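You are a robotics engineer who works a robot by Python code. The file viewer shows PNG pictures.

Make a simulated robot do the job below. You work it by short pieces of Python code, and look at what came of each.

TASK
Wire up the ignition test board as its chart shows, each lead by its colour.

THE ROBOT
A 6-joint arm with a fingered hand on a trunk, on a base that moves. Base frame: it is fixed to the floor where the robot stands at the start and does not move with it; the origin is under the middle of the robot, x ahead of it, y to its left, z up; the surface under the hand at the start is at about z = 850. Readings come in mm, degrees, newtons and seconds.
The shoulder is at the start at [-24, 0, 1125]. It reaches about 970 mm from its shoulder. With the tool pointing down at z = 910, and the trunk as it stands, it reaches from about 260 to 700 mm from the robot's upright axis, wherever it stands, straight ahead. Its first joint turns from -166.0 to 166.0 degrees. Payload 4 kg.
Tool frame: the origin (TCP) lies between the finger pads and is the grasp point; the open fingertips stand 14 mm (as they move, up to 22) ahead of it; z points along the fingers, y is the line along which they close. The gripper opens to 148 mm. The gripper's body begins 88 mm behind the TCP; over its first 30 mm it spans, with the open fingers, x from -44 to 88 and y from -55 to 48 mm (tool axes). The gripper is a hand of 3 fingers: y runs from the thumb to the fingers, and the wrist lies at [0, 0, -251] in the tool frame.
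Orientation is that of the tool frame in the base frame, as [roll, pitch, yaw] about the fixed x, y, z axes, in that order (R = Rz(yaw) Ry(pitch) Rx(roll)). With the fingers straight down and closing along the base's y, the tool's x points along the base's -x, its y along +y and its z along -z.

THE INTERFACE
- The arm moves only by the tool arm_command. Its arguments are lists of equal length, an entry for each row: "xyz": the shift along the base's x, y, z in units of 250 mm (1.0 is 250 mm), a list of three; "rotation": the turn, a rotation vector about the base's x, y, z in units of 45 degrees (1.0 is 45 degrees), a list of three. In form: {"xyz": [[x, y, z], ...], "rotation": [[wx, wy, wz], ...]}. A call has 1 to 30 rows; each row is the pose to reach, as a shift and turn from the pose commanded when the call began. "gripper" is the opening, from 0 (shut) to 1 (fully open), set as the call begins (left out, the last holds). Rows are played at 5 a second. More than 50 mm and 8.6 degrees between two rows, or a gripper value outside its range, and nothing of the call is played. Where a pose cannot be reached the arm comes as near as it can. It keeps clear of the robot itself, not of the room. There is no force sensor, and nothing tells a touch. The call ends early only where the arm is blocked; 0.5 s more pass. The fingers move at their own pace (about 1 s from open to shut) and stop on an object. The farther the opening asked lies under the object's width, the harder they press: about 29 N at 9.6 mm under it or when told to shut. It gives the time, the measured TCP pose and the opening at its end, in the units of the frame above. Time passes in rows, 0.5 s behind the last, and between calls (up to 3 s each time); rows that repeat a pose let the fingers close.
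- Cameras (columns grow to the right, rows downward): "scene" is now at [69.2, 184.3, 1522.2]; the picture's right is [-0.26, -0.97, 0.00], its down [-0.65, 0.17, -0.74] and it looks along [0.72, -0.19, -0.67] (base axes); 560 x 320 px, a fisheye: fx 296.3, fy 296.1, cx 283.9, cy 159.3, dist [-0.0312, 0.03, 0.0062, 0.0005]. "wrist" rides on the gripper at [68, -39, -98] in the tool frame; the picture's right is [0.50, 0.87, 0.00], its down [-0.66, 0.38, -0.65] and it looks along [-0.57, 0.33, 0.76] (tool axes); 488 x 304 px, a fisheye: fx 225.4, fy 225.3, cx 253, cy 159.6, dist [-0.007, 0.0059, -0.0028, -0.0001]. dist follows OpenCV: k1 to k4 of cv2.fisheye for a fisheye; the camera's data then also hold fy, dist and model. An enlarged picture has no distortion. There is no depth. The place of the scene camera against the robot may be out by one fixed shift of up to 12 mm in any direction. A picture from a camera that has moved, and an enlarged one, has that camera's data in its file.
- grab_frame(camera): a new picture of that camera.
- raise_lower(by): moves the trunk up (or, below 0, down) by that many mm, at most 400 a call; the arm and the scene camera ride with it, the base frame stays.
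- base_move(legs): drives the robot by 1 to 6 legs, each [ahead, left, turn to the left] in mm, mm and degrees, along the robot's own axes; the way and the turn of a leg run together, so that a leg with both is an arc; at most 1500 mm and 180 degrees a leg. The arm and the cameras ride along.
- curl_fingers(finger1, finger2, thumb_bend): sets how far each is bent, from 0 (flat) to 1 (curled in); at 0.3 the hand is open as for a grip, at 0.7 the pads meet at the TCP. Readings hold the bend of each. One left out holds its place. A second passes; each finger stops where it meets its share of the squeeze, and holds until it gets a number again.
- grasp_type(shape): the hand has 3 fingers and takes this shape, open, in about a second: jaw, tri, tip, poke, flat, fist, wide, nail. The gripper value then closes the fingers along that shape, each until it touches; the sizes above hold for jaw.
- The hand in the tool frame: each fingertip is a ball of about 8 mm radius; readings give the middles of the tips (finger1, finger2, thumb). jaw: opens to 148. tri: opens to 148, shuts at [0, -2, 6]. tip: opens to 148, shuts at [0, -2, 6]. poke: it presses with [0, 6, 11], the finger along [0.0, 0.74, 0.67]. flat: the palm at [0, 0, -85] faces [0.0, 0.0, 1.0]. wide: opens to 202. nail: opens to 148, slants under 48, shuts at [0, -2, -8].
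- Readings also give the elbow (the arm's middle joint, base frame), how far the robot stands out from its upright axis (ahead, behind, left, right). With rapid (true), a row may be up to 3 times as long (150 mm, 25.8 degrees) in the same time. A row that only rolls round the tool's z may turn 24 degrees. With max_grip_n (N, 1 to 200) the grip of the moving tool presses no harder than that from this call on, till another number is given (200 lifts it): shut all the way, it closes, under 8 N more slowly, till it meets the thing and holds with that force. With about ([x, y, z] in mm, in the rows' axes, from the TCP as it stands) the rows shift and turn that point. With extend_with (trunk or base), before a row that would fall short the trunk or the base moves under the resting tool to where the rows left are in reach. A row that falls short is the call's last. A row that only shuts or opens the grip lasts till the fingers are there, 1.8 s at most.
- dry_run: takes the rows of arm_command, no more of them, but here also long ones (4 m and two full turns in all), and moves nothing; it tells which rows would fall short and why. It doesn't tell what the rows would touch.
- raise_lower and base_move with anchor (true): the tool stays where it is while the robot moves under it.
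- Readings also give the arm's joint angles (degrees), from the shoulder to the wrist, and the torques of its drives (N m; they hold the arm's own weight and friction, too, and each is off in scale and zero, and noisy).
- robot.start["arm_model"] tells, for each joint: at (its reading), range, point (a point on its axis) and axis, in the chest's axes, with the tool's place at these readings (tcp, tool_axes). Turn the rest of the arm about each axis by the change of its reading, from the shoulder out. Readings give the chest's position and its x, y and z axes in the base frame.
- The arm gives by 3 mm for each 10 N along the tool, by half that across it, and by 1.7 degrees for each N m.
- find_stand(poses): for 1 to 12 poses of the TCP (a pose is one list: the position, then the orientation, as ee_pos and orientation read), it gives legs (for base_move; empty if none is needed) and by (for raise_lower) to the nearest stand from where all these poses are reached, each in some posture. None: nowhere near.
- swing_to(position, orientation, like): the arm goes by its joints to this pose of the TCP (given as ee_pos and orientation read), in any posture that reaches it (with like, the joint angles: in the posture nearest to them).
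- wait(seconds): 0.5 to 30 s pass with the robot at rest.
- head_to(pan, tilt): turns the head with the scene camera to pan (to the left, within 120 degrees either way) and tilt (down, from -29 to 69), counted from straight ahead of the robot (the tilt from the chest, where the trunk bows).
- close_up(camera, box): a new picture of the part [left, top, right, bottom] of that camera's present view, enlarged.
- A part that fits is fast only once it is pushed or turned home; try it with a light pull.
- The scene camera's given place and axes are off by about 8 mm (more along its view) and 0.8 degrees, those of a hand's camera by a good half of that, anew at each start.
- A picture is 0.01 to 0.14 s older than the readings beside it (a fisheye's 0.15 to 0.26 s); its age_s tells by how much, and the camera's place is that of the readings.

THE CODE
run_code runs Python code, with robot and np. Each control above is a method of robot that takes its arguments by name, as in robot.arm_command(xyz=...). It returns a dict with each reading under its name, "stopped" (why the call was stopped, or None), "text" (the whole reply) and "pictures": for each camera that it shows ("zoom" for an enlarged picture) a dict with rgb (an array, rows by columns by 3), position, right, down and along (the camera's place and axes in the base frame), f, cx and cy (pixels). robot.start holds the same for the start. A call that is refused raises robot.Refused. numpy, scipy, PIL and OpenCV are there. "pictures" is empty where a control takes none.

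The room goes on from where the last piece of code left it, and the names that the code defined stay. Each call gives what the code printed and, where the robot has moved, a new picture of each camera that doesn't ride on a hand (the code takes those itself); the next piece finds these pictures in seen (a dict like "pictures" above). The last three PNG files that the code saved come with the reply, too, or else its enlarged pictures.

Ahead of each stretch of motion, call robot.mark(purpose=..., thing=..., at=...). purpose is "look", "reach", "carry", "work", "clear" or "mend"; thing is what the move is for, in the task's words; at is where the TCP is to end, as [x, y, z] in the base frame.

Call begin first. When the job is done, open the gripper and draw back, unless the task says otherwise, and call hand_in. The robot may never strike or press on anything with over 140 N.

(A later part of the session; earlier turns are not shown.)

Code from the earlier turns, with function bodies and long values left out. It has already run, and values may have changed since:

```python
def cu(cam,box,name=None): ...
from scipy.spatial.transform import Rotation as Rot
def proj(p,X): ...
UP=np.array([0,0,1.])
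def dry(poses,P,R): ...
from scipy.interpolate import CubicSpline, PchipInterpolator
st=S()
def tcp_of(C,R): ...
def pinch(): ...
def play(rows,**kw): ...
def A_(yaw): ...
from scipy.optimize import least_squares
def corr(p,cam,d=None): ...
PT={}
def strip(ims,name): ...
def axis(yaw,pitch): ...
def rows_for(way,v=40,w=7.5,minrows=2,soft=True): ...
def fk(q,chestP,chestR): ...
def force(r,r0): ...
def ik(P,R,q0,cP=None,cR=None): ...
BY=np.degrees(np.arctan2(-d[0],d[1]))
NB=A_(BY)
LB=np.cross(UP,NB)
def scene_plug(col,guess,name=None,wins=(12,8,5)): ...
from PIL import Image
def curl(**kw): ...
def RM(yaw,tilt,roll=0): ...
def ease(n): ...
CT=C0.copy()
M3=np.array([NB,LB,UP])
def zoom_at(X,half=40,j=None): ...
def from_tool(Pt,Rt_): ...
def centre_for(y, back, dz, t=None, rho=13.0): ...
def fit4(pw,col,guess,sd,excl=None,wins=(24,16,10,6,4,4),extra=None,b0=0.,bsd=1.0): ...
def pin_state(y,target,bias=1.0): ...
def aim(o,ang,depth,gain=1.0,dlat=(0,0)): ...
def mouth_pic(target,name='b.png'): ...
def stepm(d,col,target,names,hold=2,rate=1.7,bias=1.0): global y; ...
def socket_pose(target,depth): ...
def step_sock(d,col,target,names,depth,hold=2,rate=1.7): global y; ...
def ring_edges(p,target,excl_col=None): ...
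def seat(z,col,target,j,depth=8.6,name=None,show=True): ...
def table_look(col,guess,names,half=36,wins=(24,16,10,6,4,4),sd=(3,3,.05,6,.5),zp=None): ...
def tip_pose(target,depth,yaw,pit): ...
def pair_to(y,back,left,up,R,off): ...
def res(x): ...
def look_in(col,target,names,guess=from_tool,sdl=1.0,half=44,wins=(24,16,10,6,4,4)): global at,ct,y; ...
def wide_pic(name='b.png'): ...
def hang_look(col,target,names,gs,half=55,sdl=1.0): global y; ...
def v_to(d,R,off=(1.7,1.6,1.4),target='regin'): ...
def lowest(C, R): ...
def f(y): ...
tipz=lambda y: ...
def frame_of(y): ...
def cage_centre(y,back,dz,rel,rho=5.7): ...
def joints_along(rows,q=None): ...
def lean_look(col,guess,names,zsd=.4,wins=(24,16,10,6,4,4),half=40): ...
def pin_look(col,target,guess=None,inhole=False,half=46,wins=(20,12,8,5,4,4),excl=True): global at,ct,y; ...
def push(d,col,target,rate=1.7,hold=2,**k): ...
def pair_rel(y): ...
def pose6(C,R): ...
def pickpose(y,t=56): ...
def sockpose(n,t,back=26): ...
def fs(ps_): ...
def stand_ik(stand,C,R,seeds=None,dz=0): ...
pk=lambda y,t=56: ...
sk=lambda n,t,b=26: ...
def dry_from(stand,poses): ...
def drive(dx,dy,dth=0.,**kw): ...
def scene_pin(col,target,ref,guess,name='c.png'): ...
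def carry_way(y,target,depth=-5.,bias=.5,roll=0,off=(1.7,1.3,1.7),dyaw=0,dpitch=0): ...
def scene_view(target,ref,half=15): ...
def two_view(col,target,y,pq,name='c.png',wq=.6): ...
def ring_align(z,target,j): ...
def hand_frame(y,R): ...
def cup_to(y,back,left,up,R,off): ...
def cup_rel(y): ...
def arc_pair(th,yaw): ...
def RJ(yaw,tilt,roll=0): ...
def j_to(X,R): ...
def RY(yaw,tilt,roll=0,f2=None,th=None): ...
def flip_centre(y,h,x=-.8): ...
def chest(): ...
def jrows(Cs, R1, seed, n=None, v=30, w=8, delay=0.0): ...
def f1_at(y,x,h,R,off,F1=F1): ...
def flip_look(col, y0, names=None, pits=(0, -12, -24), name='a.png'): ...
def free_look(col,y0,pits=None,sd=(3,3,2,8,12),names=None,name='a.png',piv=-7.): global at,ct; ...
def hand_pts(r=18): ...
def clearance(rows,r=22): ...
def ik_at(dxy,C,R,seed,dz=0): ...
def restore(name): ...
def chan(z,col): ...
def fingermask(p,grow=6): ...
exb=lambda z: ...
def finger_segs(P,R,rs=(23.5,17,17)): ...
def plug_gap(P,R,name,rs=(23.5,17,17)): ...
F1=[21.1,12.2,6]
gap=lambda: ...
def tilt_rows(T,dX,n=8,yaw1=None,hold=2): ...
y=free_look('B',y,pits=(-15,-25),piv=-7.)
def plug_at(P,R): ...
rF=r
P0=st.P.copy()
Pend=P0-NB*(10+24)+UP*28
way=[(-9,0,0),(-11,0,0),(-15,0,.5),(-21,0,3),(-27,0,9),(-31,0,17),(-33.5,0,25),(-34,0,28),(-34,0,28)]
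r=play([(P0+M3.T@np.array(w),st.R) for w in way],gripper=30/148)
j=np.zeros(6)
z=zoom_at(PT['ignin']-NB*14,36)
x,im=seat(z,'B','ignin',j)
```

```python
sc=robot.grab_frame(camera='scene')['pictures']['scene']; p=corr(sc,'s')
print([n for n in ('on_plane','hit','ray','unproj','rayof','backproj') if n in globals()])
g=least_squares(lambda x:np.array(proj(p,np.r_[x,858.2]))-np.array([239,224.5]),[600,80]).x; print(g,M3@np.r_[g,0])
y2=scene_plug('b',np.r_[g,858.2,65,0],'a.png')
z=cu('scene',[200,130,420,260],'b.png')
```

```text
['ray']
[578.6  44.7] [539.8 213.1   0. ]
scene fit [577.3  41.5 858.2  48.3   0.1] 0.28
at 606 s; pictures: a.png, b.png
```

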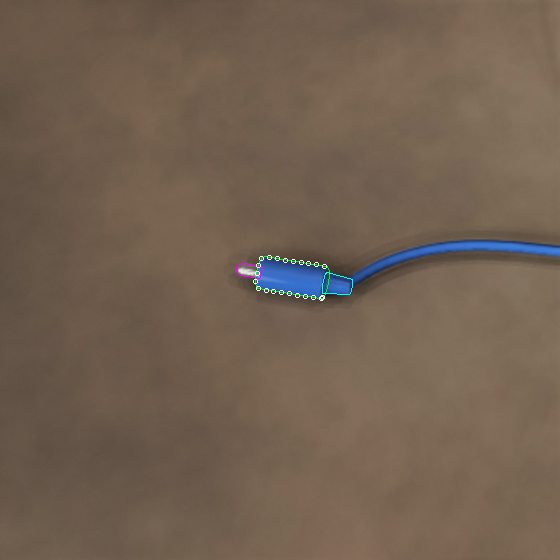

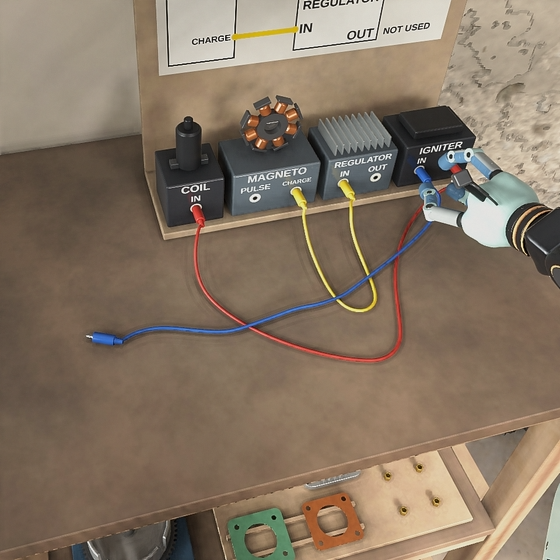

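```python
cP,cR=chest(); print(cP,st.r['joint angles'])
print([ (j['range']) for j in robot.start['arm_model']['joints']] if 'joints' in robot.start['arm_model'] else robot.start['arm_model'])
Cg=np.r_[y2[:2],861]
for T in (6.5,20,36,50):
    R=RM(48.3,T)
    print(T,[ik_at((0,0),Cg,R,s) for s in ((0,55,0),(30,40,-30),(170,-55,150),(-170,-55,-150),(90,-40,-90),(90,40,-90))])
Cp=PT['pulse']-NB*30
for T,ro in ((60,0),(69,13),(69,-13)):
    print('pulse',T,[ik_at((0,0),Cp,RM(BY,T,ro),s) for s in ((-11,-60,65),(160,50,-110),(-160,50,-110))])
```

```text
[   5.4   33.2 1128.9] [58.5, 51.2, 0.0, 100.6, -55.6, -59.4, 98.8]
{'at': [-10.45, 4.87, 0.0, 64.96, -1.41, 102.64, -79.93], 'range': [[-164.0, 164.0], [-84.0, 118.0], [0.0, 0.0], [2.0, 147.0], [-164.0, 164.0], [-115.0, 115.0], [-172.0, 172.0]], 'point': [[30.0, 0.0, -167.5], [30.0, 0.0, 0.0], [39.4, 1.7, 111.9], [98.5, 12.6, 369.8], [187.7, 29.1, 443.6], [404.6, 69.1, 524.7], [413.9, 69.1, 455.3]], 'axis': [[0.0, 0.0, -1.0], [-0.1815, 0.9834, 0.0], [0.0, 0.0, 0.0], [-0.1815, 0.9834, 0.0], [0.9231, 0.1703, 0.3448], [-0.173, 0.9846, -0.0232], [0.1331, 0.0001, -0.9911]], 'slides': [False, False, False, False, False, False, False], 'tcp': [438.0, 69.1, 276.2], 'tool_axes': [[-0.9911, 0.0002, -0.1331], [0.0002, 1.0, 0.0001], [0.1331, 0.0001, -0.9911]]}
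6.5 [[2, 36, 0, 100, 10, 33, 2, 0.0], [2, 36, 0, 100, 10, 33, 2, 0.0], [2, 36, 0, 100, 190, -33, 182, 0.0], [2, 36, 0, 100, -170, -33, -178, 0.0], [2, 36, 0, 100, 190, -33, -178, 0.0], [2, 36, 0, 100, 10, 33, 2, 0.0]]
20 [[7, 34, 0, 107, 44, 25, -34, 0.0], [7, 34, 0, 107, 44, 25, -34, 0.0], [7, 34, 0, 107, 224, -25, 146, 0.0], [7, 34, 0, 107, -136, -25, -214, 0.0], [7, 34, 0, 107, 224, -25, -214, 0.0], [7, 34, 0, 107, 44, 25, -34, 0.0]]
36 [[14, 36, 0, 114, 85, 33, -79, 0.0], [14, 36, 0, 114, 85, 33, -79, 0.0], [14, 36, 0, 114, 265, -33, 101, 0.0], [14, 36, 0, 114, -95, -33, -259, 0.0], [14, 36, 0, 114, 85, 33, -79, 0.0], [14, 36, 0, 114, 85, 33, -79, 0.0]]
50 [[19, 41, 0, 116, 100, 48, -99, 0.0], [19, 41, 0, 116, 100, 48, -99, 0.0], [19, 41, 0, 116, 280, -48, 81, 0.0], [19, 41, 0, 116, -80, -48, -279, 0.0], [19, 41, 0, 116, 100, 48, -99, 0.0], [19, 41, 0, 116, 100, 48, -99, 0.0]]
pulse 60 [[26, 41, 0, 118, -12, -47, 67, 0.0], [26, 41, 0, 118, 168, 47, -113, 0.0], [26, 41, 0, 118, -192, 47, -113, 0.0]]
pulse 69 [[29, 46, 0, 119, -18, -63, 80, 0.0], [29, 46, 0, 119, 162, 63, -100, 0.0], [29, 46, 0, 119, -198, 63, -100, 0.0]]
pulse 69 [[23, 46, 0, 120, -2, -62, 50, 0.0], [23, 46, 0, 120, 178, 62, -130, 0.0], [23, 46, 0, 120, -182, 62, -130, 0.0]]
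at 606 s; pictures: none, as the robot has not moved
```

```python
Rf=RM(y2[3],6.5); wH=f1_at(y2,22.2,30,Rf,np.array([1.,0,0]),np.array(F1)); print(wH[0])
C0_=pinch()
rows,Q=jrows([C0_-NB*22+UP*18+LB*25,np.r_[515,-250,965],np.r_[545,-50,945],wH[0]+np.r_[-4,-8,18],wH[0]],Rf,(10,33,2),v=46,w=8)
print(len(rows)); print(Q.round().astype(int)[::2]); print(clearance(rows)); print([plug_gap(P,R,'ignin') for P,R in rows[:6]]); print([lowest(P+R@CT,R) for P,R in rows[::3]])
print(dry(rows,st.P,st.R)['text'][:400])
```

```text
[574.9  40.1 879.2]
17
[[ 58  47   0 105 -54 -56  97]
 [ 51  35   0 118 -45 -44  84]
 [ 42  25   0 126 -36 -31  70]
 [ 32  18   0 129 -27 -18  57]
 [ 21  15   0 128 -18  -5  43]
 [ 12  17   0 123  -9   8  30]
 [  5  22   0 114   0  21  16]
 [  2  31   0 103   8  32   5]
 [  2  34   0 100   9  35   3]]
[47, 63, 74, 85, 95, 105, 114, 120, 125, 129, 132, 140, 141, 131, 128, 127, 126]
[[46.1, 27.6, 36.2], [67.8, 50.9, 65.1], [94.7, 78.4, 96.8], [127.3, 111.1, 131.7], [162.5, 145.8, 167.8], [198.3, 180.5, 203.6]]
[[66.6, 83.9, 44.9, 121.3], [119.7, 146.2, 87.5, 207.9], [149.4, 182.9, 96.3, 263.9], [161.7, 200.9, 96.9, 297.9], [157.4, 200.8, 87.4, 310.4], [118.5, 163.2, 50.2, 277.5]]
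would fall short: row 10, 11, 12, 13, 14, 15, 16, 17 (row 10: the arm can't take that pose from this posture; short by 8.0 mm and 2.0 degrees; another posture of the arm reaches the last pose; with extend_with the robot looks for a place from which the rows are in reach)
fingertips at the last pose, as now bent (base frame): [[590.0, 58.0, 881.0], [583.0, 17.0, 877.0], [553.0, 45.0, 877.0]]
at 606 s; pictures: scene
```

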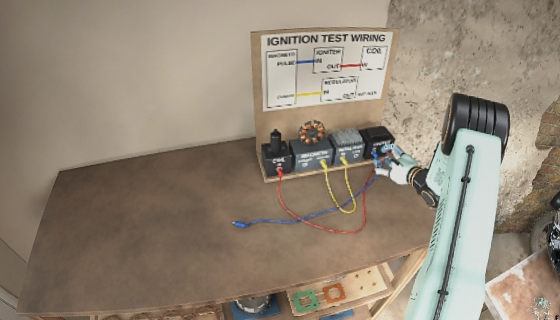

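```python
Cs=[C0_-NB*22+UP*18+LB*25,np.r_[515,-250,965],np.r_[545,-50,945],wH[0]+np.r_[-4,-8,18],wH[0]]
for dl in (0.03,0.06,0.1):
    rows,Q=jrows(Cs,Rf,(10,33,2),v=46,w=8,delay=dl); t=dry(rows,st.P,st.R)['text']
    print(dl,len(rows),Q[:,5].round(1),t[:60])
    if t.startswith('every'): break
```

```text
0.03 17 [-58.8 -53.  -46.2 -39.5 -32.8 -26.1 -19.4 -12.7  -6.    0.8   7.5  14.2
  20.9  27.6  32.3  34.3  34.7] would fall short: row 10 (row 10: the arm can't take that po
0.06 17 [-58.8 -55.7 -48.8 -41.9 -35.  -28.  -21.1 -14.2  -7.2  -0.3   6.6  13.5
  20.5  27.4  32.2  34.3  34.7] would fall short: row 11, 12, 13, 14, 15, 16, 17 (row 11: th
0.1 17 [-58.8 -58.8 -52.5 -45.3 -38.1 -30.8 -23.6 -16.3  -9.1  -1.9   5.4  12.6
  19.8  27.1  32.1  34.3  34.7] would fall short: row 11, 12, 13, 14, 15, 16, 17 (row 11: th
at 606 s; pictures: scene
```

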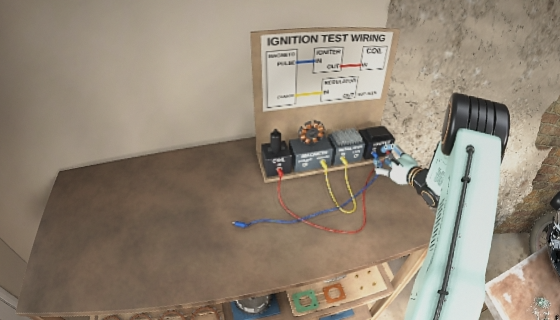

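```python
ok=None
for dl,v_ in ((0.135,46),(0.16,46),(0.2,46),(0.0,43),(0.03,43),(0.08,43),(0.0,40),(0.05,40),(0.25,46),(0.3,46)):
    rows,Q=jrows(Cs,Rf,(10,33,2),v=v_,w=8,delay=dl); t=dry(rows,st.P,st.R)['text']; k=np.argmax(Q[:,5]>0)
    print(dl,v_,len(rows),Q[k-1:k+1,5].round(1),t[:50])
    if t.startswith('every'): ok=(rows,Q); break
```

```text
0.135 46 18 [-0.9  6.2] would fall short: row 12, 13, 14, 15, 16, 17, 18 (
0.16 46 19 [-6.5  0.3] would fall short: row 13, 14, 15, 16, 17, 18, 19 (
0.2 46 20 [-6.1  0.7] would fall short: row 13, 14, 15, 16, 17, 18, 19, 
0.0 43 17 [-4.7  1.8] would fall short: row 10, 11, 12, 13, 14, 15, 16, 
0.03 43 17 [-6.   0.8] would fall short: row 10 (row 10: the arm can't ta
0.08 43 17 [-1.1  6. ] would fall short: row 11, 12, 13, 14, 15, 16, 17 (
0.0 40 17 [-4.7  1.8] would fall short: row 10, 11, 12, 13, 14, 15, 16, 
0.05 40 17 [-6.8  0. ] would fall short: row 11, 12, 13, 14, 15, 16, 17 (
0.25 46 21 [-6.4  0.4] would fall short: row 15, 16, 17, 18, 19, 20, 21 (
0.3 46 22 [-0.2  6.7] would fall short: row 16, 17, 18, 19, 20, 21, 22 (
at 606 s; pictures: scene
```

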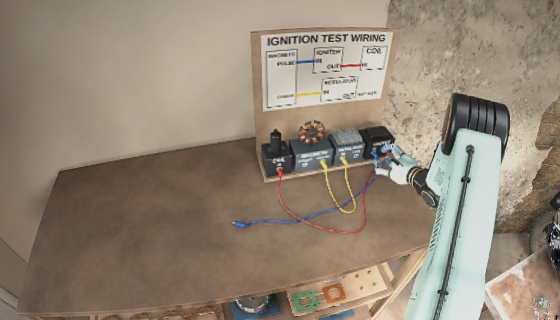

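```python
def jrows2(Cs,R1,seed,v=30,w=8,bulge=(0,0,0),n=6):
    cP,cR=chest(); q0=np.array(st.r['joint angles']); q0,_=ik(st.P,st.R,q0); s_=q0.copy(); s_[4:]=seed; q1,e=ik(tcp_of(Cs[-1],R1),R1,s_)
    Cs=np.array([pinch()]+list(Cs)); t=np.r_[0,np.cumsum(np.linalg.norm(np.diff(Cs,axis=0),axis=1))]; f=PchipInterpolator(t/t[-1],Cs)
    while True:
        k=np.arange(1,n+1); tail=np.array([.05,.3,.7]+[1]*n)[:n][::-1]; sp=np.minimum(np.minimum(1,(k-.2)/2.0),tail); u=np.minimum(np.cumsum(sp)/sp.sum(),1); q=q0.copy(); out=[]; Q=[]
        for x in u:
            q[4:]=q0[4:]+(q1[4:]-q0[4:])*x+4*x*(1-x)*np.array(bulge)
            def g(z):
                q[[0,1,3]]=z; P_,ax,T=fk(q,cP,cR); return P_[-1]+T@CT-f(x)
            q[[0,1,3]]=least_squares(g,q[[0,1,3]]).x; T=fk(q,cP,cR)[2]; U_,_,Vt=np.linalg.svd(T); R=U_@Vt; out.append((tcp_of(f(x),R),R)); Q.append(q.copy())
        out[-1]=(tcp_of(Cs[-1],R1),R1); pp=[(st.P,st.R)]+out
        if all(np.linalg.norm(pp[i+1][0]-pp[i][0])<v and np.degrees(Rot.from_matrix(pp[i+1][1]@pp[i][1].T).magnitude())<w+.3 for i in range(n)): return out,np.array(Q)
        n+=1
def detJ(q):
    P_,ax,T=fk(q,cP,cR); X=P_[-1]; return np.linalg.det(np.array([np.r_[np.cross(ax[i],X-P_[i])/300,ax[i]] for i in (0,1,3,4,5,6)]))
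print(np.array([detJ(q) for q in Q]).round(2).tolist())
good=[]
for b in ((0,2,0),(0,-2,0),(0,5,0),(15,0,-15),(-15,0,15),(-25,2,25),(15,3,-15),(-15,3,15),(25,0,-25),(0,8,0)):
    rows,Q=jrows2(Cs,Rf,(10,33,2),v=46,w=8,bulge=b,n=16); t=dry(rows,st.P,st.R)['text']; k=np.argmax(Q[:,5]>0)
    print(b,len(rows),Q[k-1:k+1,4:6].round(1).tolist(),t[:50])
    if t.startswith('every'): good.append((b,rows,Q))
```

```text
[-2.08, -1.99, -1.9, -1.81, -1.71, -1.62, -1.44, -1.2, -1.0, -0.82, -0.66, -0.51, -0.36, -0.19, -0.0, 0.21, 0.46, 0.75, 1.07, 1.3, 1.4, 1.42]
(0, 2, 0) 16 [[-20.1, -5.7], [-15.2, 1.2]] every row is in reach
fingertips at the last pose,
(0, -2, 0) 17 [[-13.5, -0.0], [-9.0, 6.7]] would fall short: row 11, 12, 13, 14, 15, 16, 17 (
(0, 5, 0) 17 [[-22.6, -6.2], [-18.1, 0.1]] would fall short: row 10, 11, 12, 13 (row 10: the 
(15, 0, -15) 18 [[-1.9, -2.2], [1.2, 3.9]] would fall short: row 11, 12, 13, 14, 15, 16, 17, 
(-15, 0, 15) 17 [[-32.7, -4.7], [-27.2, 1.8]] would fall short: row 10 (row 10: the arm can't ta
(-25, 2, 25) 17 [[-42.4, -2.8], [-36.3, 3.6]] every row is in reach
fingertips at the last pose,
(15, 3, -15) 18 [[-5.6, -5.3], [-1.9, 0.7]] would fall short: row 10 (row 10: the arm can't ta
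(-15, 3, 15) 17 [[-32.7, -1.8], [-27.2, 4.5]] would fall short: row 10 (row 10: the arm can't ta
(25, 0, -25) 19 [[5.9, -5.6], [8.6, 0.1]] would fall short: row 12, 13, 14, 15, 16 (row 12: 
(0, 8, 0) 18 [[-20.5, -0.3], [-16.3, 5.5]] would fall short: row 10, 11, 12, 13, 14 (row 10:
at 606 s; pictures: scene
```

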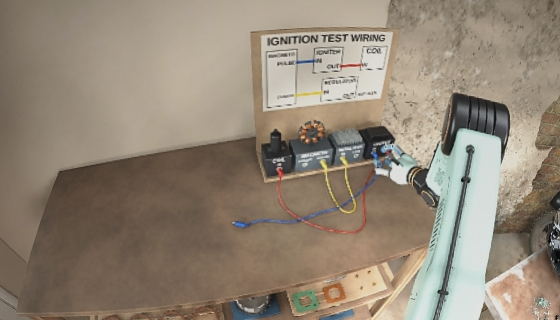

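```python
b,rows,Q=good[1]; print(clearance(rows),[lowest(P+R@CT,R)[2] for P,R in rows])
robot.mark(purpose="reach",thing="blue lead's second plug",at=[float(v) for v in rows[-1][0]])
r=play(rows+[rows[-1]],gripper=17/148,max_grip_n=4); print(r['joint angles']); rF=r
if not r['stopped']:
    curl(finger1=.612,finger2=.655,thumb_bend=.655); rF=st.r
    yB,d=table_look('B',y2,None,half=40,wins=(40,24,16,10,6,4,4),sd=(4,4,.05,6,.05))
```

```text
[47, 62, 73, 84, 94, 104, 113, 120, 125, 129, 132, 140, 142, 132, 129, 127, 126] [44.4, 63.5, 79.6, 94.3, 99.6, 101.7, 101.6, 100.5, 98.9, 97.1, 95.4, 93.8, 86.5, 72.3, 58.9, 50.2, 48.7]
t 610.7 rows 18 pinch cmd [574.9  40.1 879.2] meas-cmd [-0.5  0.7 -0.1] rot err [ 0.4 -0.2  0.3] tips [[13.9, 8.2, 5.5], [-14.3, 7.4, 6.4], [0.6, -15.6, 6.2]] [0.66, 0.66, 0.65]
[2.2, 33.7, 0.0, 100.5, 10.2, 34.4, 1.2]
611.6 [[17.2, 10.5, 5.7], [-15.7, 7.9, 5.7], [-0.2, -17.5, 4.9]] [0.64, 0.65, 0.65] force [ 0.4  0.2 -0.9]
true-cmd [-0.9  2.4 -1.5] meas-cmd [-0.6  0.3  0.1]
fit [575.63  41.37 858.2   48.08  -0.     0.04] sd [0.06 0.07 0.05 0.29 0.05 0.24] 138 0.06
f1,f2,thumb,centre from plug (ahead,left,up) [[20.3, 1.2, 22.3], [-9.1, -13.3, 18.6], [-8.8, 16.5, 19.6], [0.4, 1.5, 19.5]]
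at 612 s; pictures: scene, a.png
```

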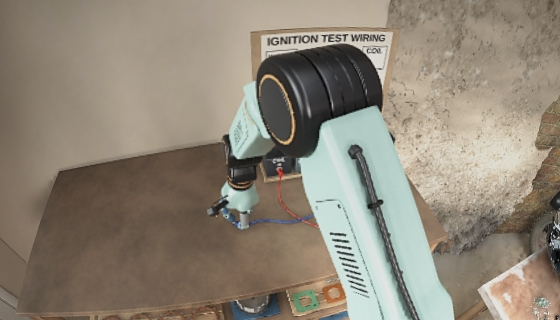

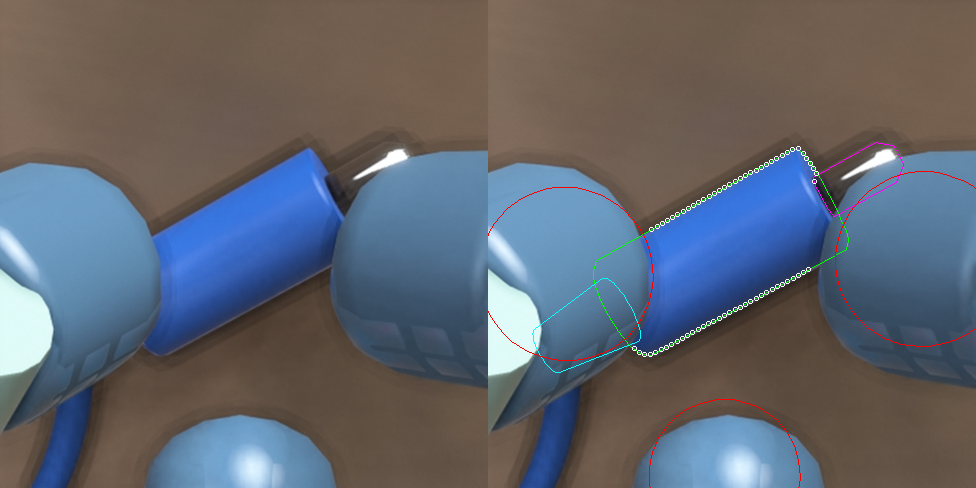

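```python
off=st.Pt-st.P; off[2]=0; Rf=RM(yB[3],6.5)
w1=f1_at(yB,22.2,19.5,Rf,off,np.array(F1)); print(w1[0],pinch())
robot.mark(purpose="reach",thing="blue lead's second plug",at=[float(v) for v in tcp_of(*w1)])
rows=rows_for([w1],v=6); r=play(rows+[rows[-1]])
yB2,d=table_look('B',yB,None,sd=(3,3,.05,6,.05))
```

```text
[574.4  37.3 868.7] [574.9  40.1 879.2]
t 612.8 rows 4 pinch cmd [574.4  37.3 868.7] meas-cmd [-0.3  0.6 -0.1] rot err [ 0.5 -0.1  0.6] tips [[21.1, 12.3, 5.8], [-15.7, 7.9, 5.7], [-0.2, -17.5, 4.9]] [0.61, 0.65, 0.65]
true-cmd [-1.3  0.8 -1.2] meas-cmd [-0.4  0.5 -0.1]
fit [574.62  39.92 858.2   47.93  -0.     0.62] sd [0.05 0.05 0.05 0.18 0.05 0.21] 208 0.32
f1,f2,thumb,centre from plug (ahead,left,up) [[22.3, 0.2, 12.5], [-11.3, -14.9, 8.5], [-11.1, 14.9, 9.5], [-1.9, -0.0, 9.4]]
at 613 s; pictures: scene, a.png
```

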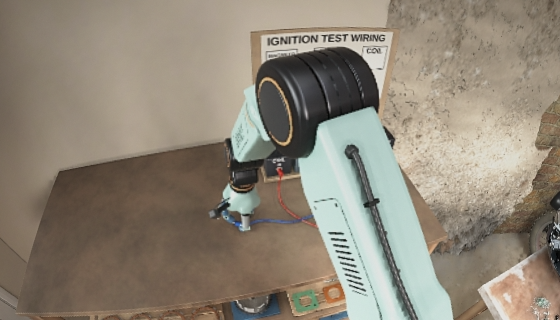

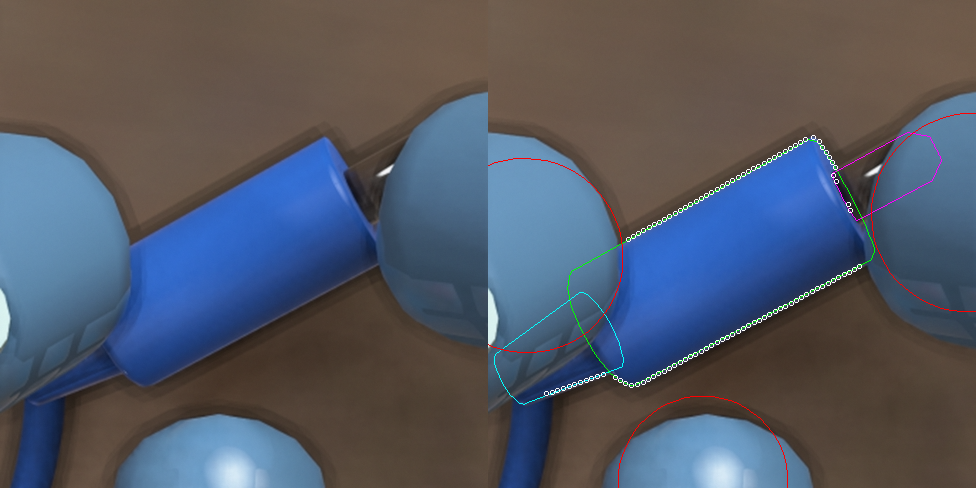

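```python
yB=yB2; P0=st.P.copy(); dz=860.4-pinch()[2]
r=play([(P0+UP*dz*s,st.R) for s in (0.15,.45,.75,.95,1,1,1)]); print(force(r,rF))
y=flip_look('B',yB,pits=(0,-14))
```

```text
t 614.7 rows 7 pinch cmd [574.4  37.3 860.4] meas-cmd [0.  0.1 0. ] rot err [ 0.5 -0.1  0.6] tips [[21.9, 12.2, 5.5], [-16.2, 9.0, 5.9], [-0.2, -17.5, 4.9]] [0.61, 0.65, 0.65]
[-0.1  0.  -1.6]
true-cmd [-1.   0.3 -0.5]
fit [573.74  37.56 859.81  50.77  -8.1   -0.16] sd [0.1  0.2  0.3  0.61 1.04 0.29] 237 0.6
fit [573.73  37.59 859.85  50.71  -8.18  -0.19] sd [0.09 0.21 0.29 0.61 1.03 0.29] 239 0.58
best [573.7  37.6 859.9  50.7  -8.2]
f1,f2,thumb,centre from plug (ahead,left,up) [[24.3, -0.1, 7.1], [-9.6, -15.2, -2.4], [-8.2, 15.7, -1.1], [0.2, 0.4, 0.1]]
at 615 s; pictures: scene, a.png
```

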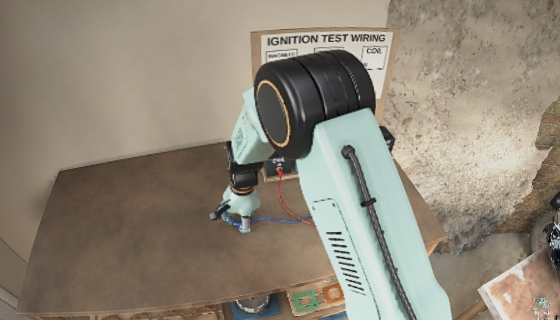

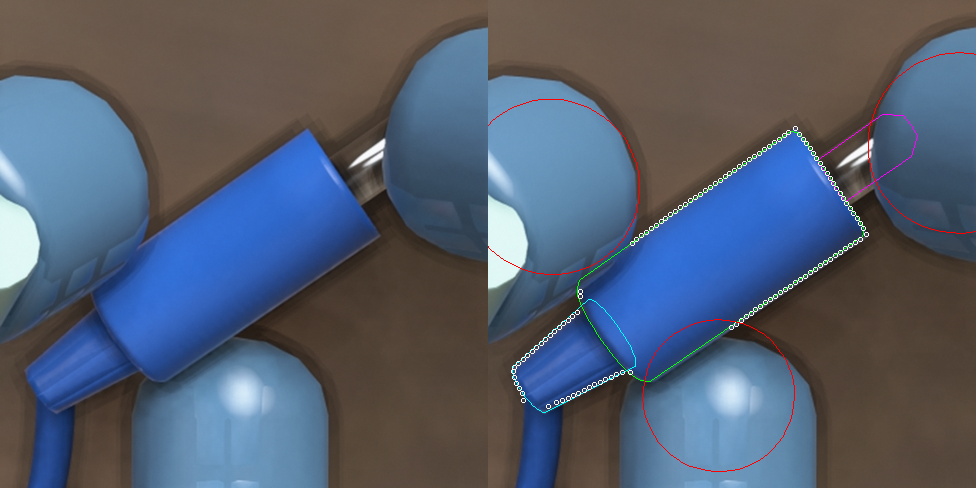

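```python
yB=np.r_[y[:2],858.2,y[3],0]; e=y[:3]+12.7*frame_of(y)[0]-6.05*frame_of(y)[2]; yB[:2]=(e-12.7*A_(y[3]))[:2]; print(yB)
off=st.Pt-st.P; off[2]=0; Rf=RM(yB[3],6.5); F1n=np.array([21.6,12.4,6])
w1=f1_at(yB,21.0,18.5,Rf,off,F1n); print(w1[0],pinch())
robot.mark(purpose="mend",thing="blue lead's second plug",at=[float(v) for v in tcp_of(*w1)])
rows=rows_for([(pinch()+UP*4.5,st.R),w1],v=4); r=play(rows+[rows[-1]])
yB2,d=table_look('B',yB,None,sd=(3,3,.05,6,.05))
```

```text
[573.1  36.8 858.2  50.7   0. ]
[571.6  33.3 867.7] [574.4  37.3 860.4]
t 617.1 rows 7 pinch cmd [571.6  33.3 867.7] meas-cmd [ 0.3  0.5 -0.5] rot err [ 0.5 -0.2  0.3] tips [[20.7, 12.2, 6.0], [-15.6, 7.8, 6.3], [-0.2, -17.5, 4.9]] [0.61, 0.65, 0.65]
true-cmd [-1.2  0.3 -1.6] meas-cmd [ 0.2  0.5 -0.5]
fit [572.25  36.56 858.2   49.69  -0.    -0.02] sd [0.05 0.06 0.05 0.18 0.05 0.2 ] 206 0.31
f1,f2,thumb,centre from plug (ahead,left,up) [[20.8, -0.1, 10.8], [-12.3, -15.1, 6.4], [-12.4, 14.5, 8.0], [-3.1, -0.4, 7.9]]
at 617 s; pictures: scene, a.png
```

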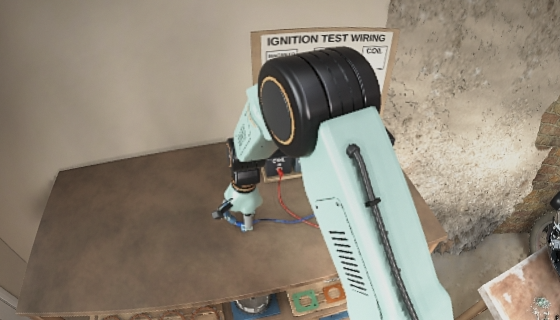

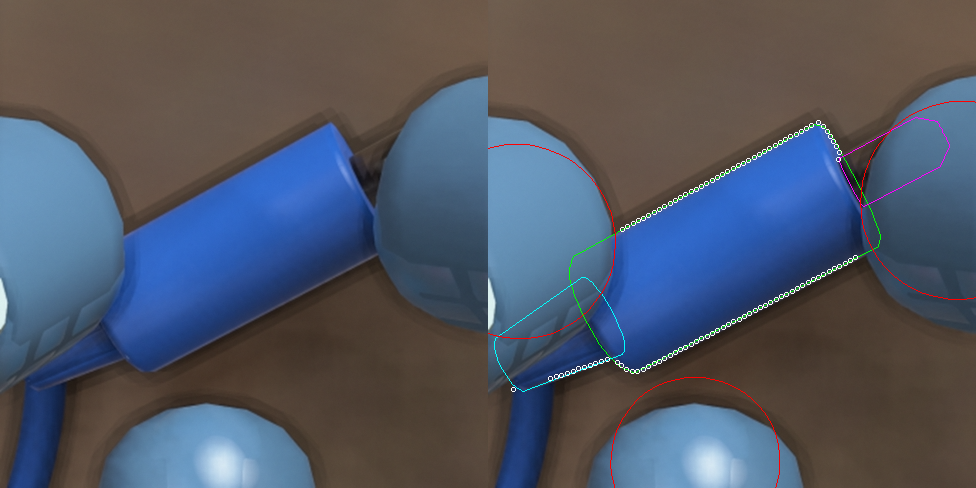

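```python
yB=yB2; P0=st.P.copy(); dz=860.3-pinch()[2]; a=A_(yB[3])
r=play([(P0+UP*dz*s+a*.2*s,st.R) for s in (0.2,.45,.7,.9,1,1,1)]); print(force(r,rF))
y=flip_look('B',yB,pits=(0,-14))
```

```text
t 619.0 rows 7 pinch cmd [571.8  33.5 860.3] meas-cmd [0.5 0.9 0.3] rot err [ 0.5 -0.2  0.2] tips [[22.2, 11.4, 6.3], [-15.3, 8.8, 6.9], [0.1, -18.2, 5.9]] [0.61, 0.65, 0.64]
[-1.   0.4 -1.8]
true-cmd [-1.4  0.1 -0.4]
fit [570.45  34.94 862.03  54.86 -14.18  -0.71] sd [0.23 0.47 0.74 0.67 1.21 0.56] 241 0.37
fit [570.44  34.94 862.04  54.86 -14.19  -0.71] sd [0.22 0.47 0.73 0.66 1.2  0.56] 241 0.38
best [570.4  34.9 862.   54.9 -14.2]
f1,f2,thumb,centre from plug (ahead,left,up) [[23.1, -1.0, 6.5], [-9.1, -15.2, -6.6], [-7.6, 15.8, -5.1], [-0.2, -0.5, -2.2]]
at 619 s; pictures: scene, a.png
```

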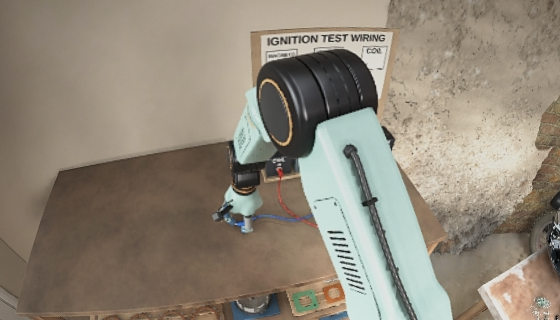

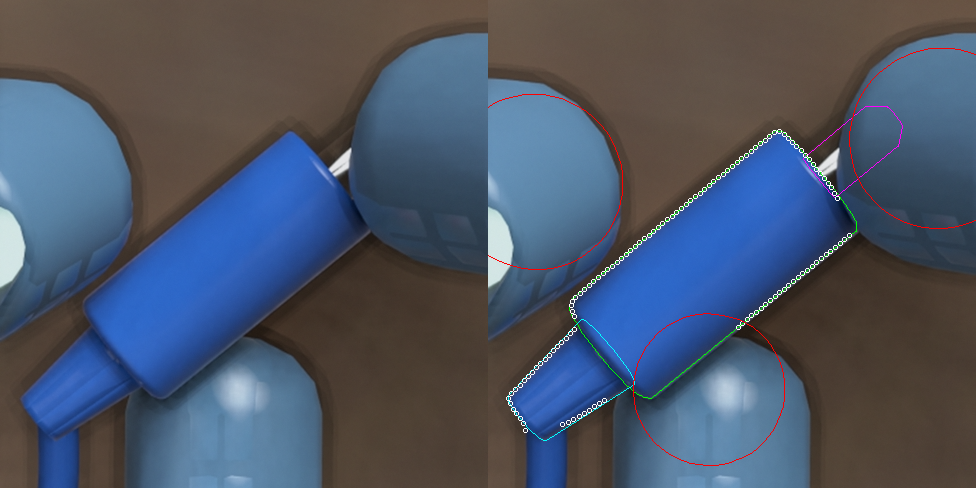

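```python
yF=y.copy()
curl(finger2=.682,thumb_bend=.684); print('gap',gap())
y=free_look('B',yF,pits=(-14,-22),piv=12.)
```

```text
620.6 [[21.3, 10.9, 5.2], [-14.7, 8.0, 7.1], [-0.1, -13.0, 7.0]] [0.61, 0.65, 0.69] force [ 1.1  0.5 -3.5]
gap 25.6
true-cmd [-1.9  1.5  0.8]
fit [571.1   36.56 863.89  56.44 -15.71  -0.85] sd [0.24 0.49 0.76 0.73 1.34 0.58] 166 0.22
fit [571.09  36.59 863.94  56.45 -15.69  -0.89] sd [0.23 0.46 0.72 0.7  1.29 0.56] 166 0.23
best [571.1  36.6 863.9  56.4 -15.7]
f1,f2,thumb,centre from plug (ahead,left,up) [[21.3, -1.1, 6.9], [-9.3, -13.4, -7.9], [-5.1, 11.8, -6.2], [-0.4, 0.0, -3.1]]
rel tilt 22.6
at 621 s; pictures: scene, a.png
```

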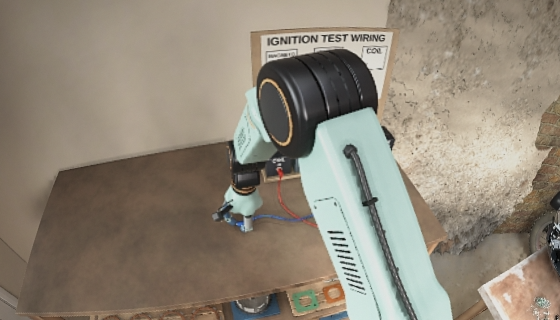

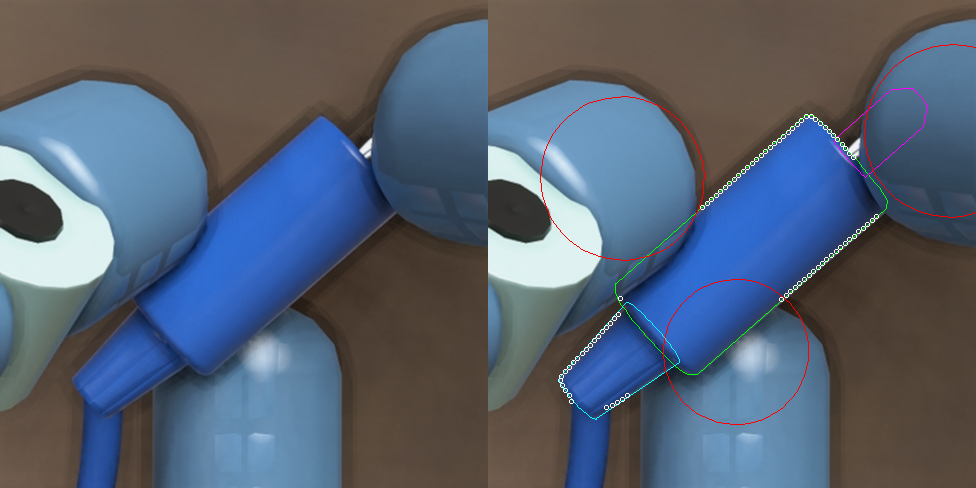

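```python
ct=st.Rt.T@(y[:3]-st.Pt); at=st.Rt.T@axis(*y[3:]); offw=np.array([-1.2,.5,0.])
rows=tilt_rows(36,-7*LB+4.0*UP,yaw1=54.5)
print(clearance(rows)[-1],joints_along(rows)[-1],lowest(rows[-1][0]+rows[-1][1]@CT,rows[-1][1]))
robot.mark(purpose="reach",thing="blue lead's second plug",at=[float(v) for v in rows[-1][0]])
r=play(rows); print('gap',gap(),force(r,rF))
y=free_look('B',from_tool(st.P+M3.T@offw,st.R),pits=(12,0,-15,-30),piv=-7.)
```

```text
109 [16, 36, 0, 112, 75, 37, -77, 0.0] [62.9, 99.3, 16.8, 188.5]
t 622.8 rows 10 pinch cmd [568.6  26.  867.7] meas-cmd [ 1.   0.5 -0.6] rot err [0.4 0.1 0.6] tips [[21.3, 10.9, 5.2], [-13.5, 7.5, 7.1], [0.8, -13.4, 8.7]] [0.62, 0.65, 0.69]
gap 25.4 [-2.   0.3 -0.3]
true-cmd [-1.1  0.5 -0.6]
fit [568.28  27.03 869.63  57.78  14.39  -0.82] sd [0.49 0.14 0.76 1.04 1.69 0.56] 162 0.37
fit [568.33  27.02 869.56  57.68  14.22  -0.76] sd [0.48 0.14 0.74 1.04 1.7  0.55] 163 0.34
fit [568.35  27.01 869.53  57.66  14.16  -0.74] sd [0.51 0.15 0.79 1.1  1.81 0.58] 163 0.35
fit [567.04  27.05 871.25  56.81  12.52  -1.59] sd [0.73 0.14 1.03 1.12 1.89 0.74] 148 0.33
best [568.3  27.  869.6  57.7  14.2]
f1,f2,thumb,centre from plug (ahead,left,up) [[20.7, 0.9, 7.4], [-8.6, -12.5, -6.1], [-5.2, 12.7, -7.1], [-1.1, 0.5, -2.3]]
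rel tilt 22.0
at 623 s; pictures: scene, a.png
```

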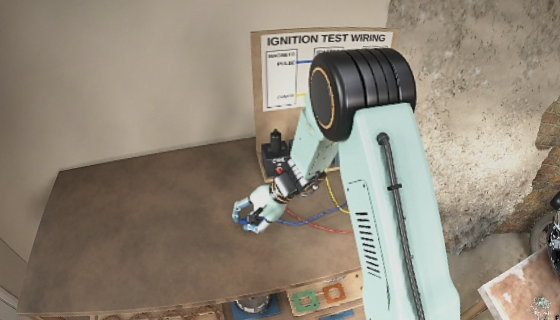

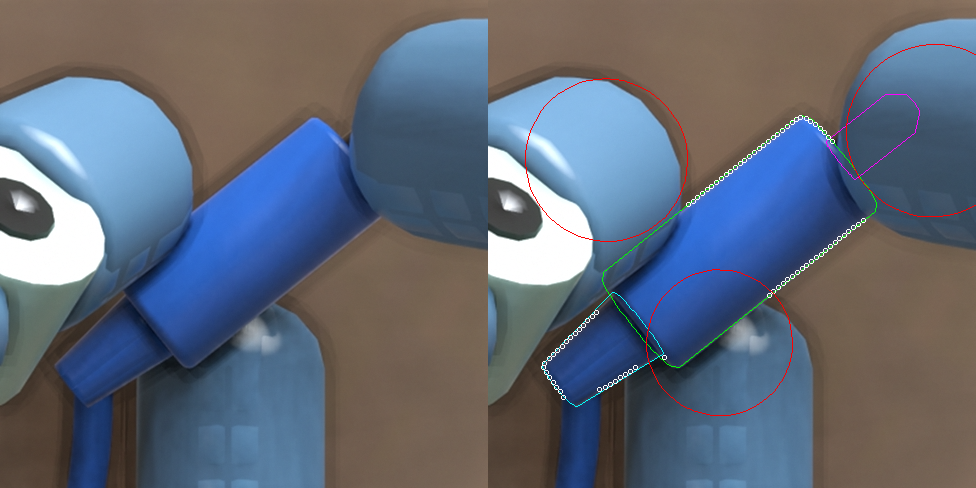

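```python
curl(thumb_bend=.677); print('gap',gap())
y=free_look('B',y,pits=(12,0,-15),piv=-7.)
```

```text
623.7 [[21.3, 10.0, 6.2], [-13.7, 7.3, 6.4], [-0.1, -18.3, 7.9]] [0.62, 0.65, 0.67] force [-2.9 -0.3  0.6]
gap 29.0
true-cmd [-1.1  0.5 -0.6]
fit [568.58  27.77 864.26  54.93   4.17  -0.03] sd [0.24 0.06 0.35 1.01 1.76 0.25] 199 0.48
fit [568.57  27.77 864.28  54.8    3.91  -0.03] sd [0.24 0.06 0.36 1.   1.75 0.25] 198 0.47
fit [568.57  27.76 864.27  54.71   3.75  -0.02] sd [0.25 0.06 0.36 1.   1.75 0.25] 199 0.47
best [568.6  27.8 864.3  54.8   3.9]
f1,f2,thumb,centre from plug (ahead,left,up) [[18.7, 2.4, 15.2], [-7.8, -12.9, -1.9], [-8.1, 16.0, -3.6], [-1.2, 0.3, 2.9]]
rel tilt 32.3
at 624 s; pictures: scene, a.png
```

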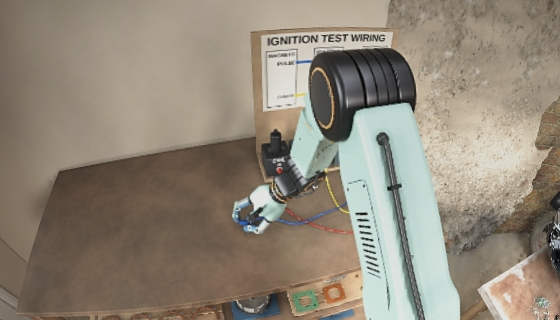

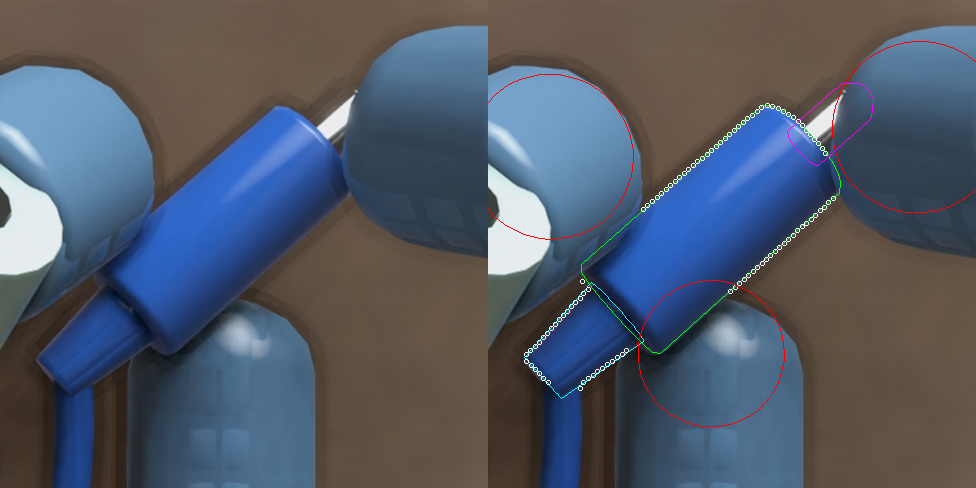

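```python
y=free_look('B',y,pits=(4,-10,-20),piv=-7.,sd=(3,3,5,8,12))
g=robot.grab_frame(camera='wrist'); print({k:g[k] for k in g if k in('time','fingertips','bend')})
```

```text
true-cmd [-1.1  0.5 -0.6]
fit [568.57  27.77 864.32  54.83   3.96  -0.04] sd [0.25 0.06 0.36 1.03 1.81 0.25] 197 0.49
fit [568.56  27.77 864.32  54.78   3.88  -0.03] sd [0.25 0.06 0.36 1.03 1.82 0.25] 197 0.5
fit [568.57  27.77 864.32  54.78   3.87  -0.03] sd [0.25 0.06 0.36 1.03 1.82 0.25] 197 0.5
best [568.6  27.8 864.3  54.8   4. ]
f1,f2,thumb,centre from plug (ahead,left,up) [[18.8, 2.3, 15.2], [-7.8, -12.9, -1.9], [-8.1, 16.0, -3.6], [-1.2, 0.3, 2.8]]
rel tilt 32.2
{}
at 624 s; pictures: a.png
```

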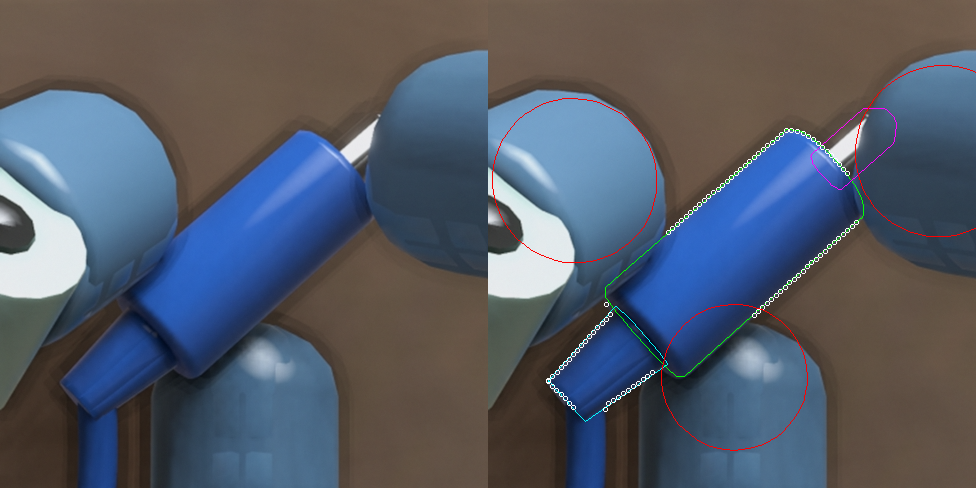

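```python
r=play([(st.P,st.R),(st.P+UP*2,st.R),(st.P+UP*4.5,st.R)],max_grip_n=9); print('gap',gap())
y=free_look('B',from_tool(st.Pt+UP*4,st.Rt),pits=(4,-10),piv=-7.,sd=(3,3,5,8,12))
```

```text
t 624.8 rows 3 pinch cmd [568.6  26.  872.2] meas-cmd [-0.6 -0.  -0.1] rot err [ 0.4 -0.   0.6] tips [[21.3, 10.0, 6.2], [-13.7, 7.3, 6.4], [-0.1, -18.3, 7.9]] [0.62, 0.65, 0.67]
gap 29.0
true-cmd [-1.1  1.6 -0.3]
fit [568.93  28.85 869.05  54.7    4.24  -0.04] sd [0.24 0.06 0.36 1.02 1.8  0.25] 197 0.45
fit [568.93  28.85 869.06  54.64   4.13  -0.04] sd [0.25 0.06 0.36 1.03 1.82 0.25] 196 0.43
best [568.9  28.8 869.1  54.7   4.2]
f1,f2,thumb,centre from plug (ahead,left,up) [[18.9, 2.3, 15.2], [-7.8, -13.0, -1.8], [-8.1, 16.0, -3.5], [-1.1, 0.2, 2.9]]
rel tilt 32.0
at 625 s; pictures: scene, a.png
```

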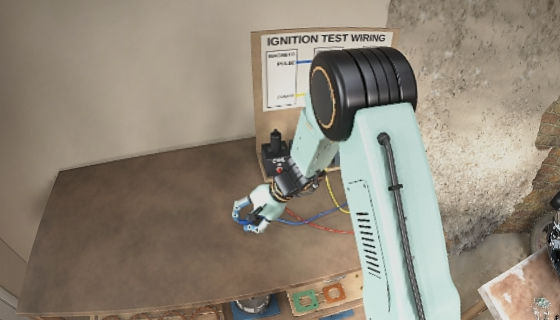

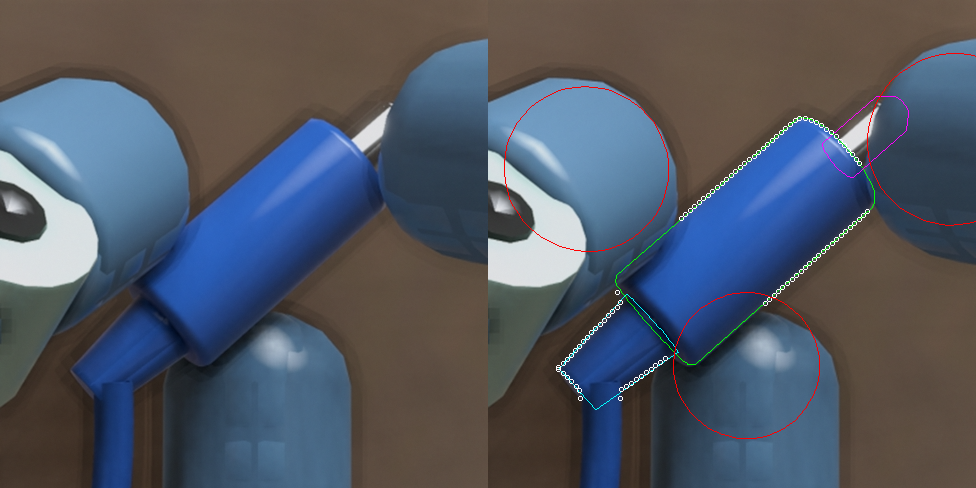

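```python
curl(finger1=.662); print('gap',gap())
y=free_look('B',y,pits=(0,-12,-24),piv=-7.,sd=(3,3,3,8,12))
```

```text
625.7 [[14.1, 7.8, 5.6], [-13.7, 7.3, 6.4], [-0.1, -18.3, 7.9]] [0.65, 0.65, 0.67] force [-2.5 -0.1  0.1]
gap 29.0
true-cmd [-1.   1.6 -0.5]
fit [569.04  28.83 868.89  55.22   6.88  -0.05] sd [0.28 0.09 0.45 1.49 2.65 0.27] 163 0.53
fit [569.04  28.83 868.88  55.22   6.88  -0.05] sd [0.28 0.09 0.45 1.5  2.67 0.27] 163 0.53
fit [569.05  28.83 868.87  55.22   6.88  -0.05] sd [0.28 0.09 0.45 1.5  2.67 0.27] 163 0.53
best [569.   28.8 868.9  55.2   6.9]
f1,f2,thumb,centre from plug (ahead,left,up) [[12.8, 0.5, 11.2], [-8.0, -12.9, -1.5], [-8.1, 16.1, -3.2], [-1.0, 0.3, 2.9]]
rel tilt 29.3
at 626 s; pictures: scene, a.png
```

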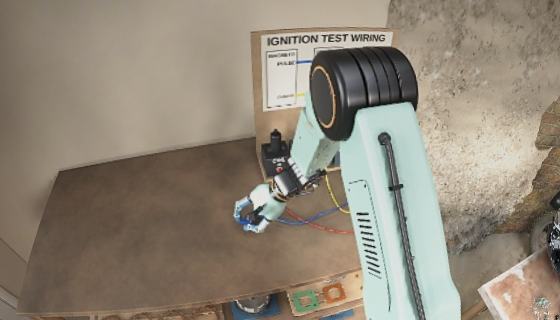

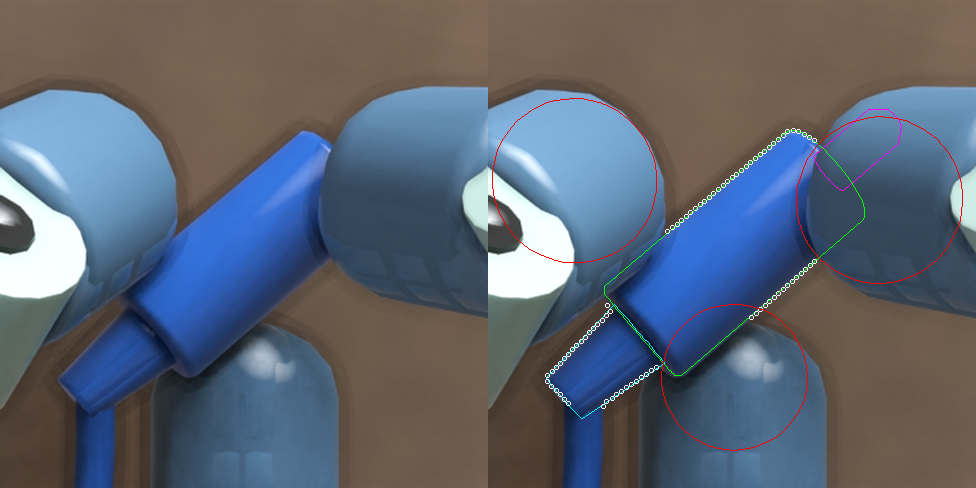

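```python
y=free_look('B',y,pits=(4,-8,-20),piv=-7.,sd=(3,3,3,8,12)); print(st.z.get('age_s'))
```

```text
true-cmd [-1.   1.6 -0.5]
fit [569.02  28.83 868.92  55.11   6.66  -0.03] sd [0.28 0.09 0.44 1.42 2.53 0.26] 162 0.5
fit [569.03  28.83 868.91  55.03   6.51  -0.02] sd [0.29 0.09 0.46 1.49 2.66 0.26] 162 0.52
fit [569.03  28.83 868.91  55.03   6.52  -0.02] sd [0.29 0.09 0.46 1.49 2.66 0.26] 162 0.51
best [569.   28.8 868.9  55.1   6.7]
f1,f2,thumb,centre from plug (ahead,left,up) [[12.8, 0.5, 11.2], [-7.9, -12.9, -1.6], [-8.1, 16.1, -3.2], [-1.0, 0.3, 2.9]]
rel tilt 29.5
0.213
at 626 s; pictures: a.png
```

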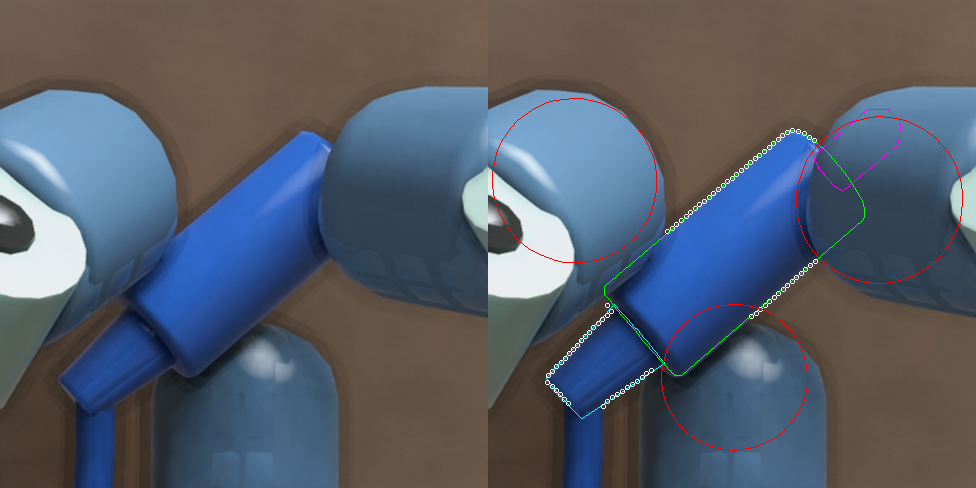

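```python
curl(finger1=.683); print('gap',gap())
y=free_look('B',y,pits=(0,-12,-24),piv=-7.,sd=(3,3,3,8,12))
```

```text
627.0 [[10.3, 6.5, 6.5], [-13.9, 7.2, 7.0], [0.1, -14.1, 6.3]] [0.68, 0.65, 0.67] force [-2.  -0.  -0.3]
gap 25.5
true-cmd [-1.   1.6 -0.4]
fit [538.4   34.42 917.37  19.33 -43.26   0.01] sd [1.36 0.31 2.49 1.49 0.96 0.3 ] 67 0.54
fit [570.91  30.16 859.05  42.95   0.74  -0.09] sd [0.65 0.19 1.11 2.14 4.04 0.37] 98 0.21
fit [570.86  30.18 859.14  42.77   0.45  -0.1 ] sd [0.66 0.19 1.13 2.1  3.98 0.37] 100 0.22
best [570.9  30.2 859.1  42.8   0.5]
f1,f2,thumb,centre from plug (ahead,left,up) [[6.5, 1.9, 19.4], [-6.8, -14.0, 6.8], [-11.5, 11.1, 8.4], [-3.5, 0.2, 12.7]]
rel tilt 34.7
at 627 s; pictures: scene, a.png
```

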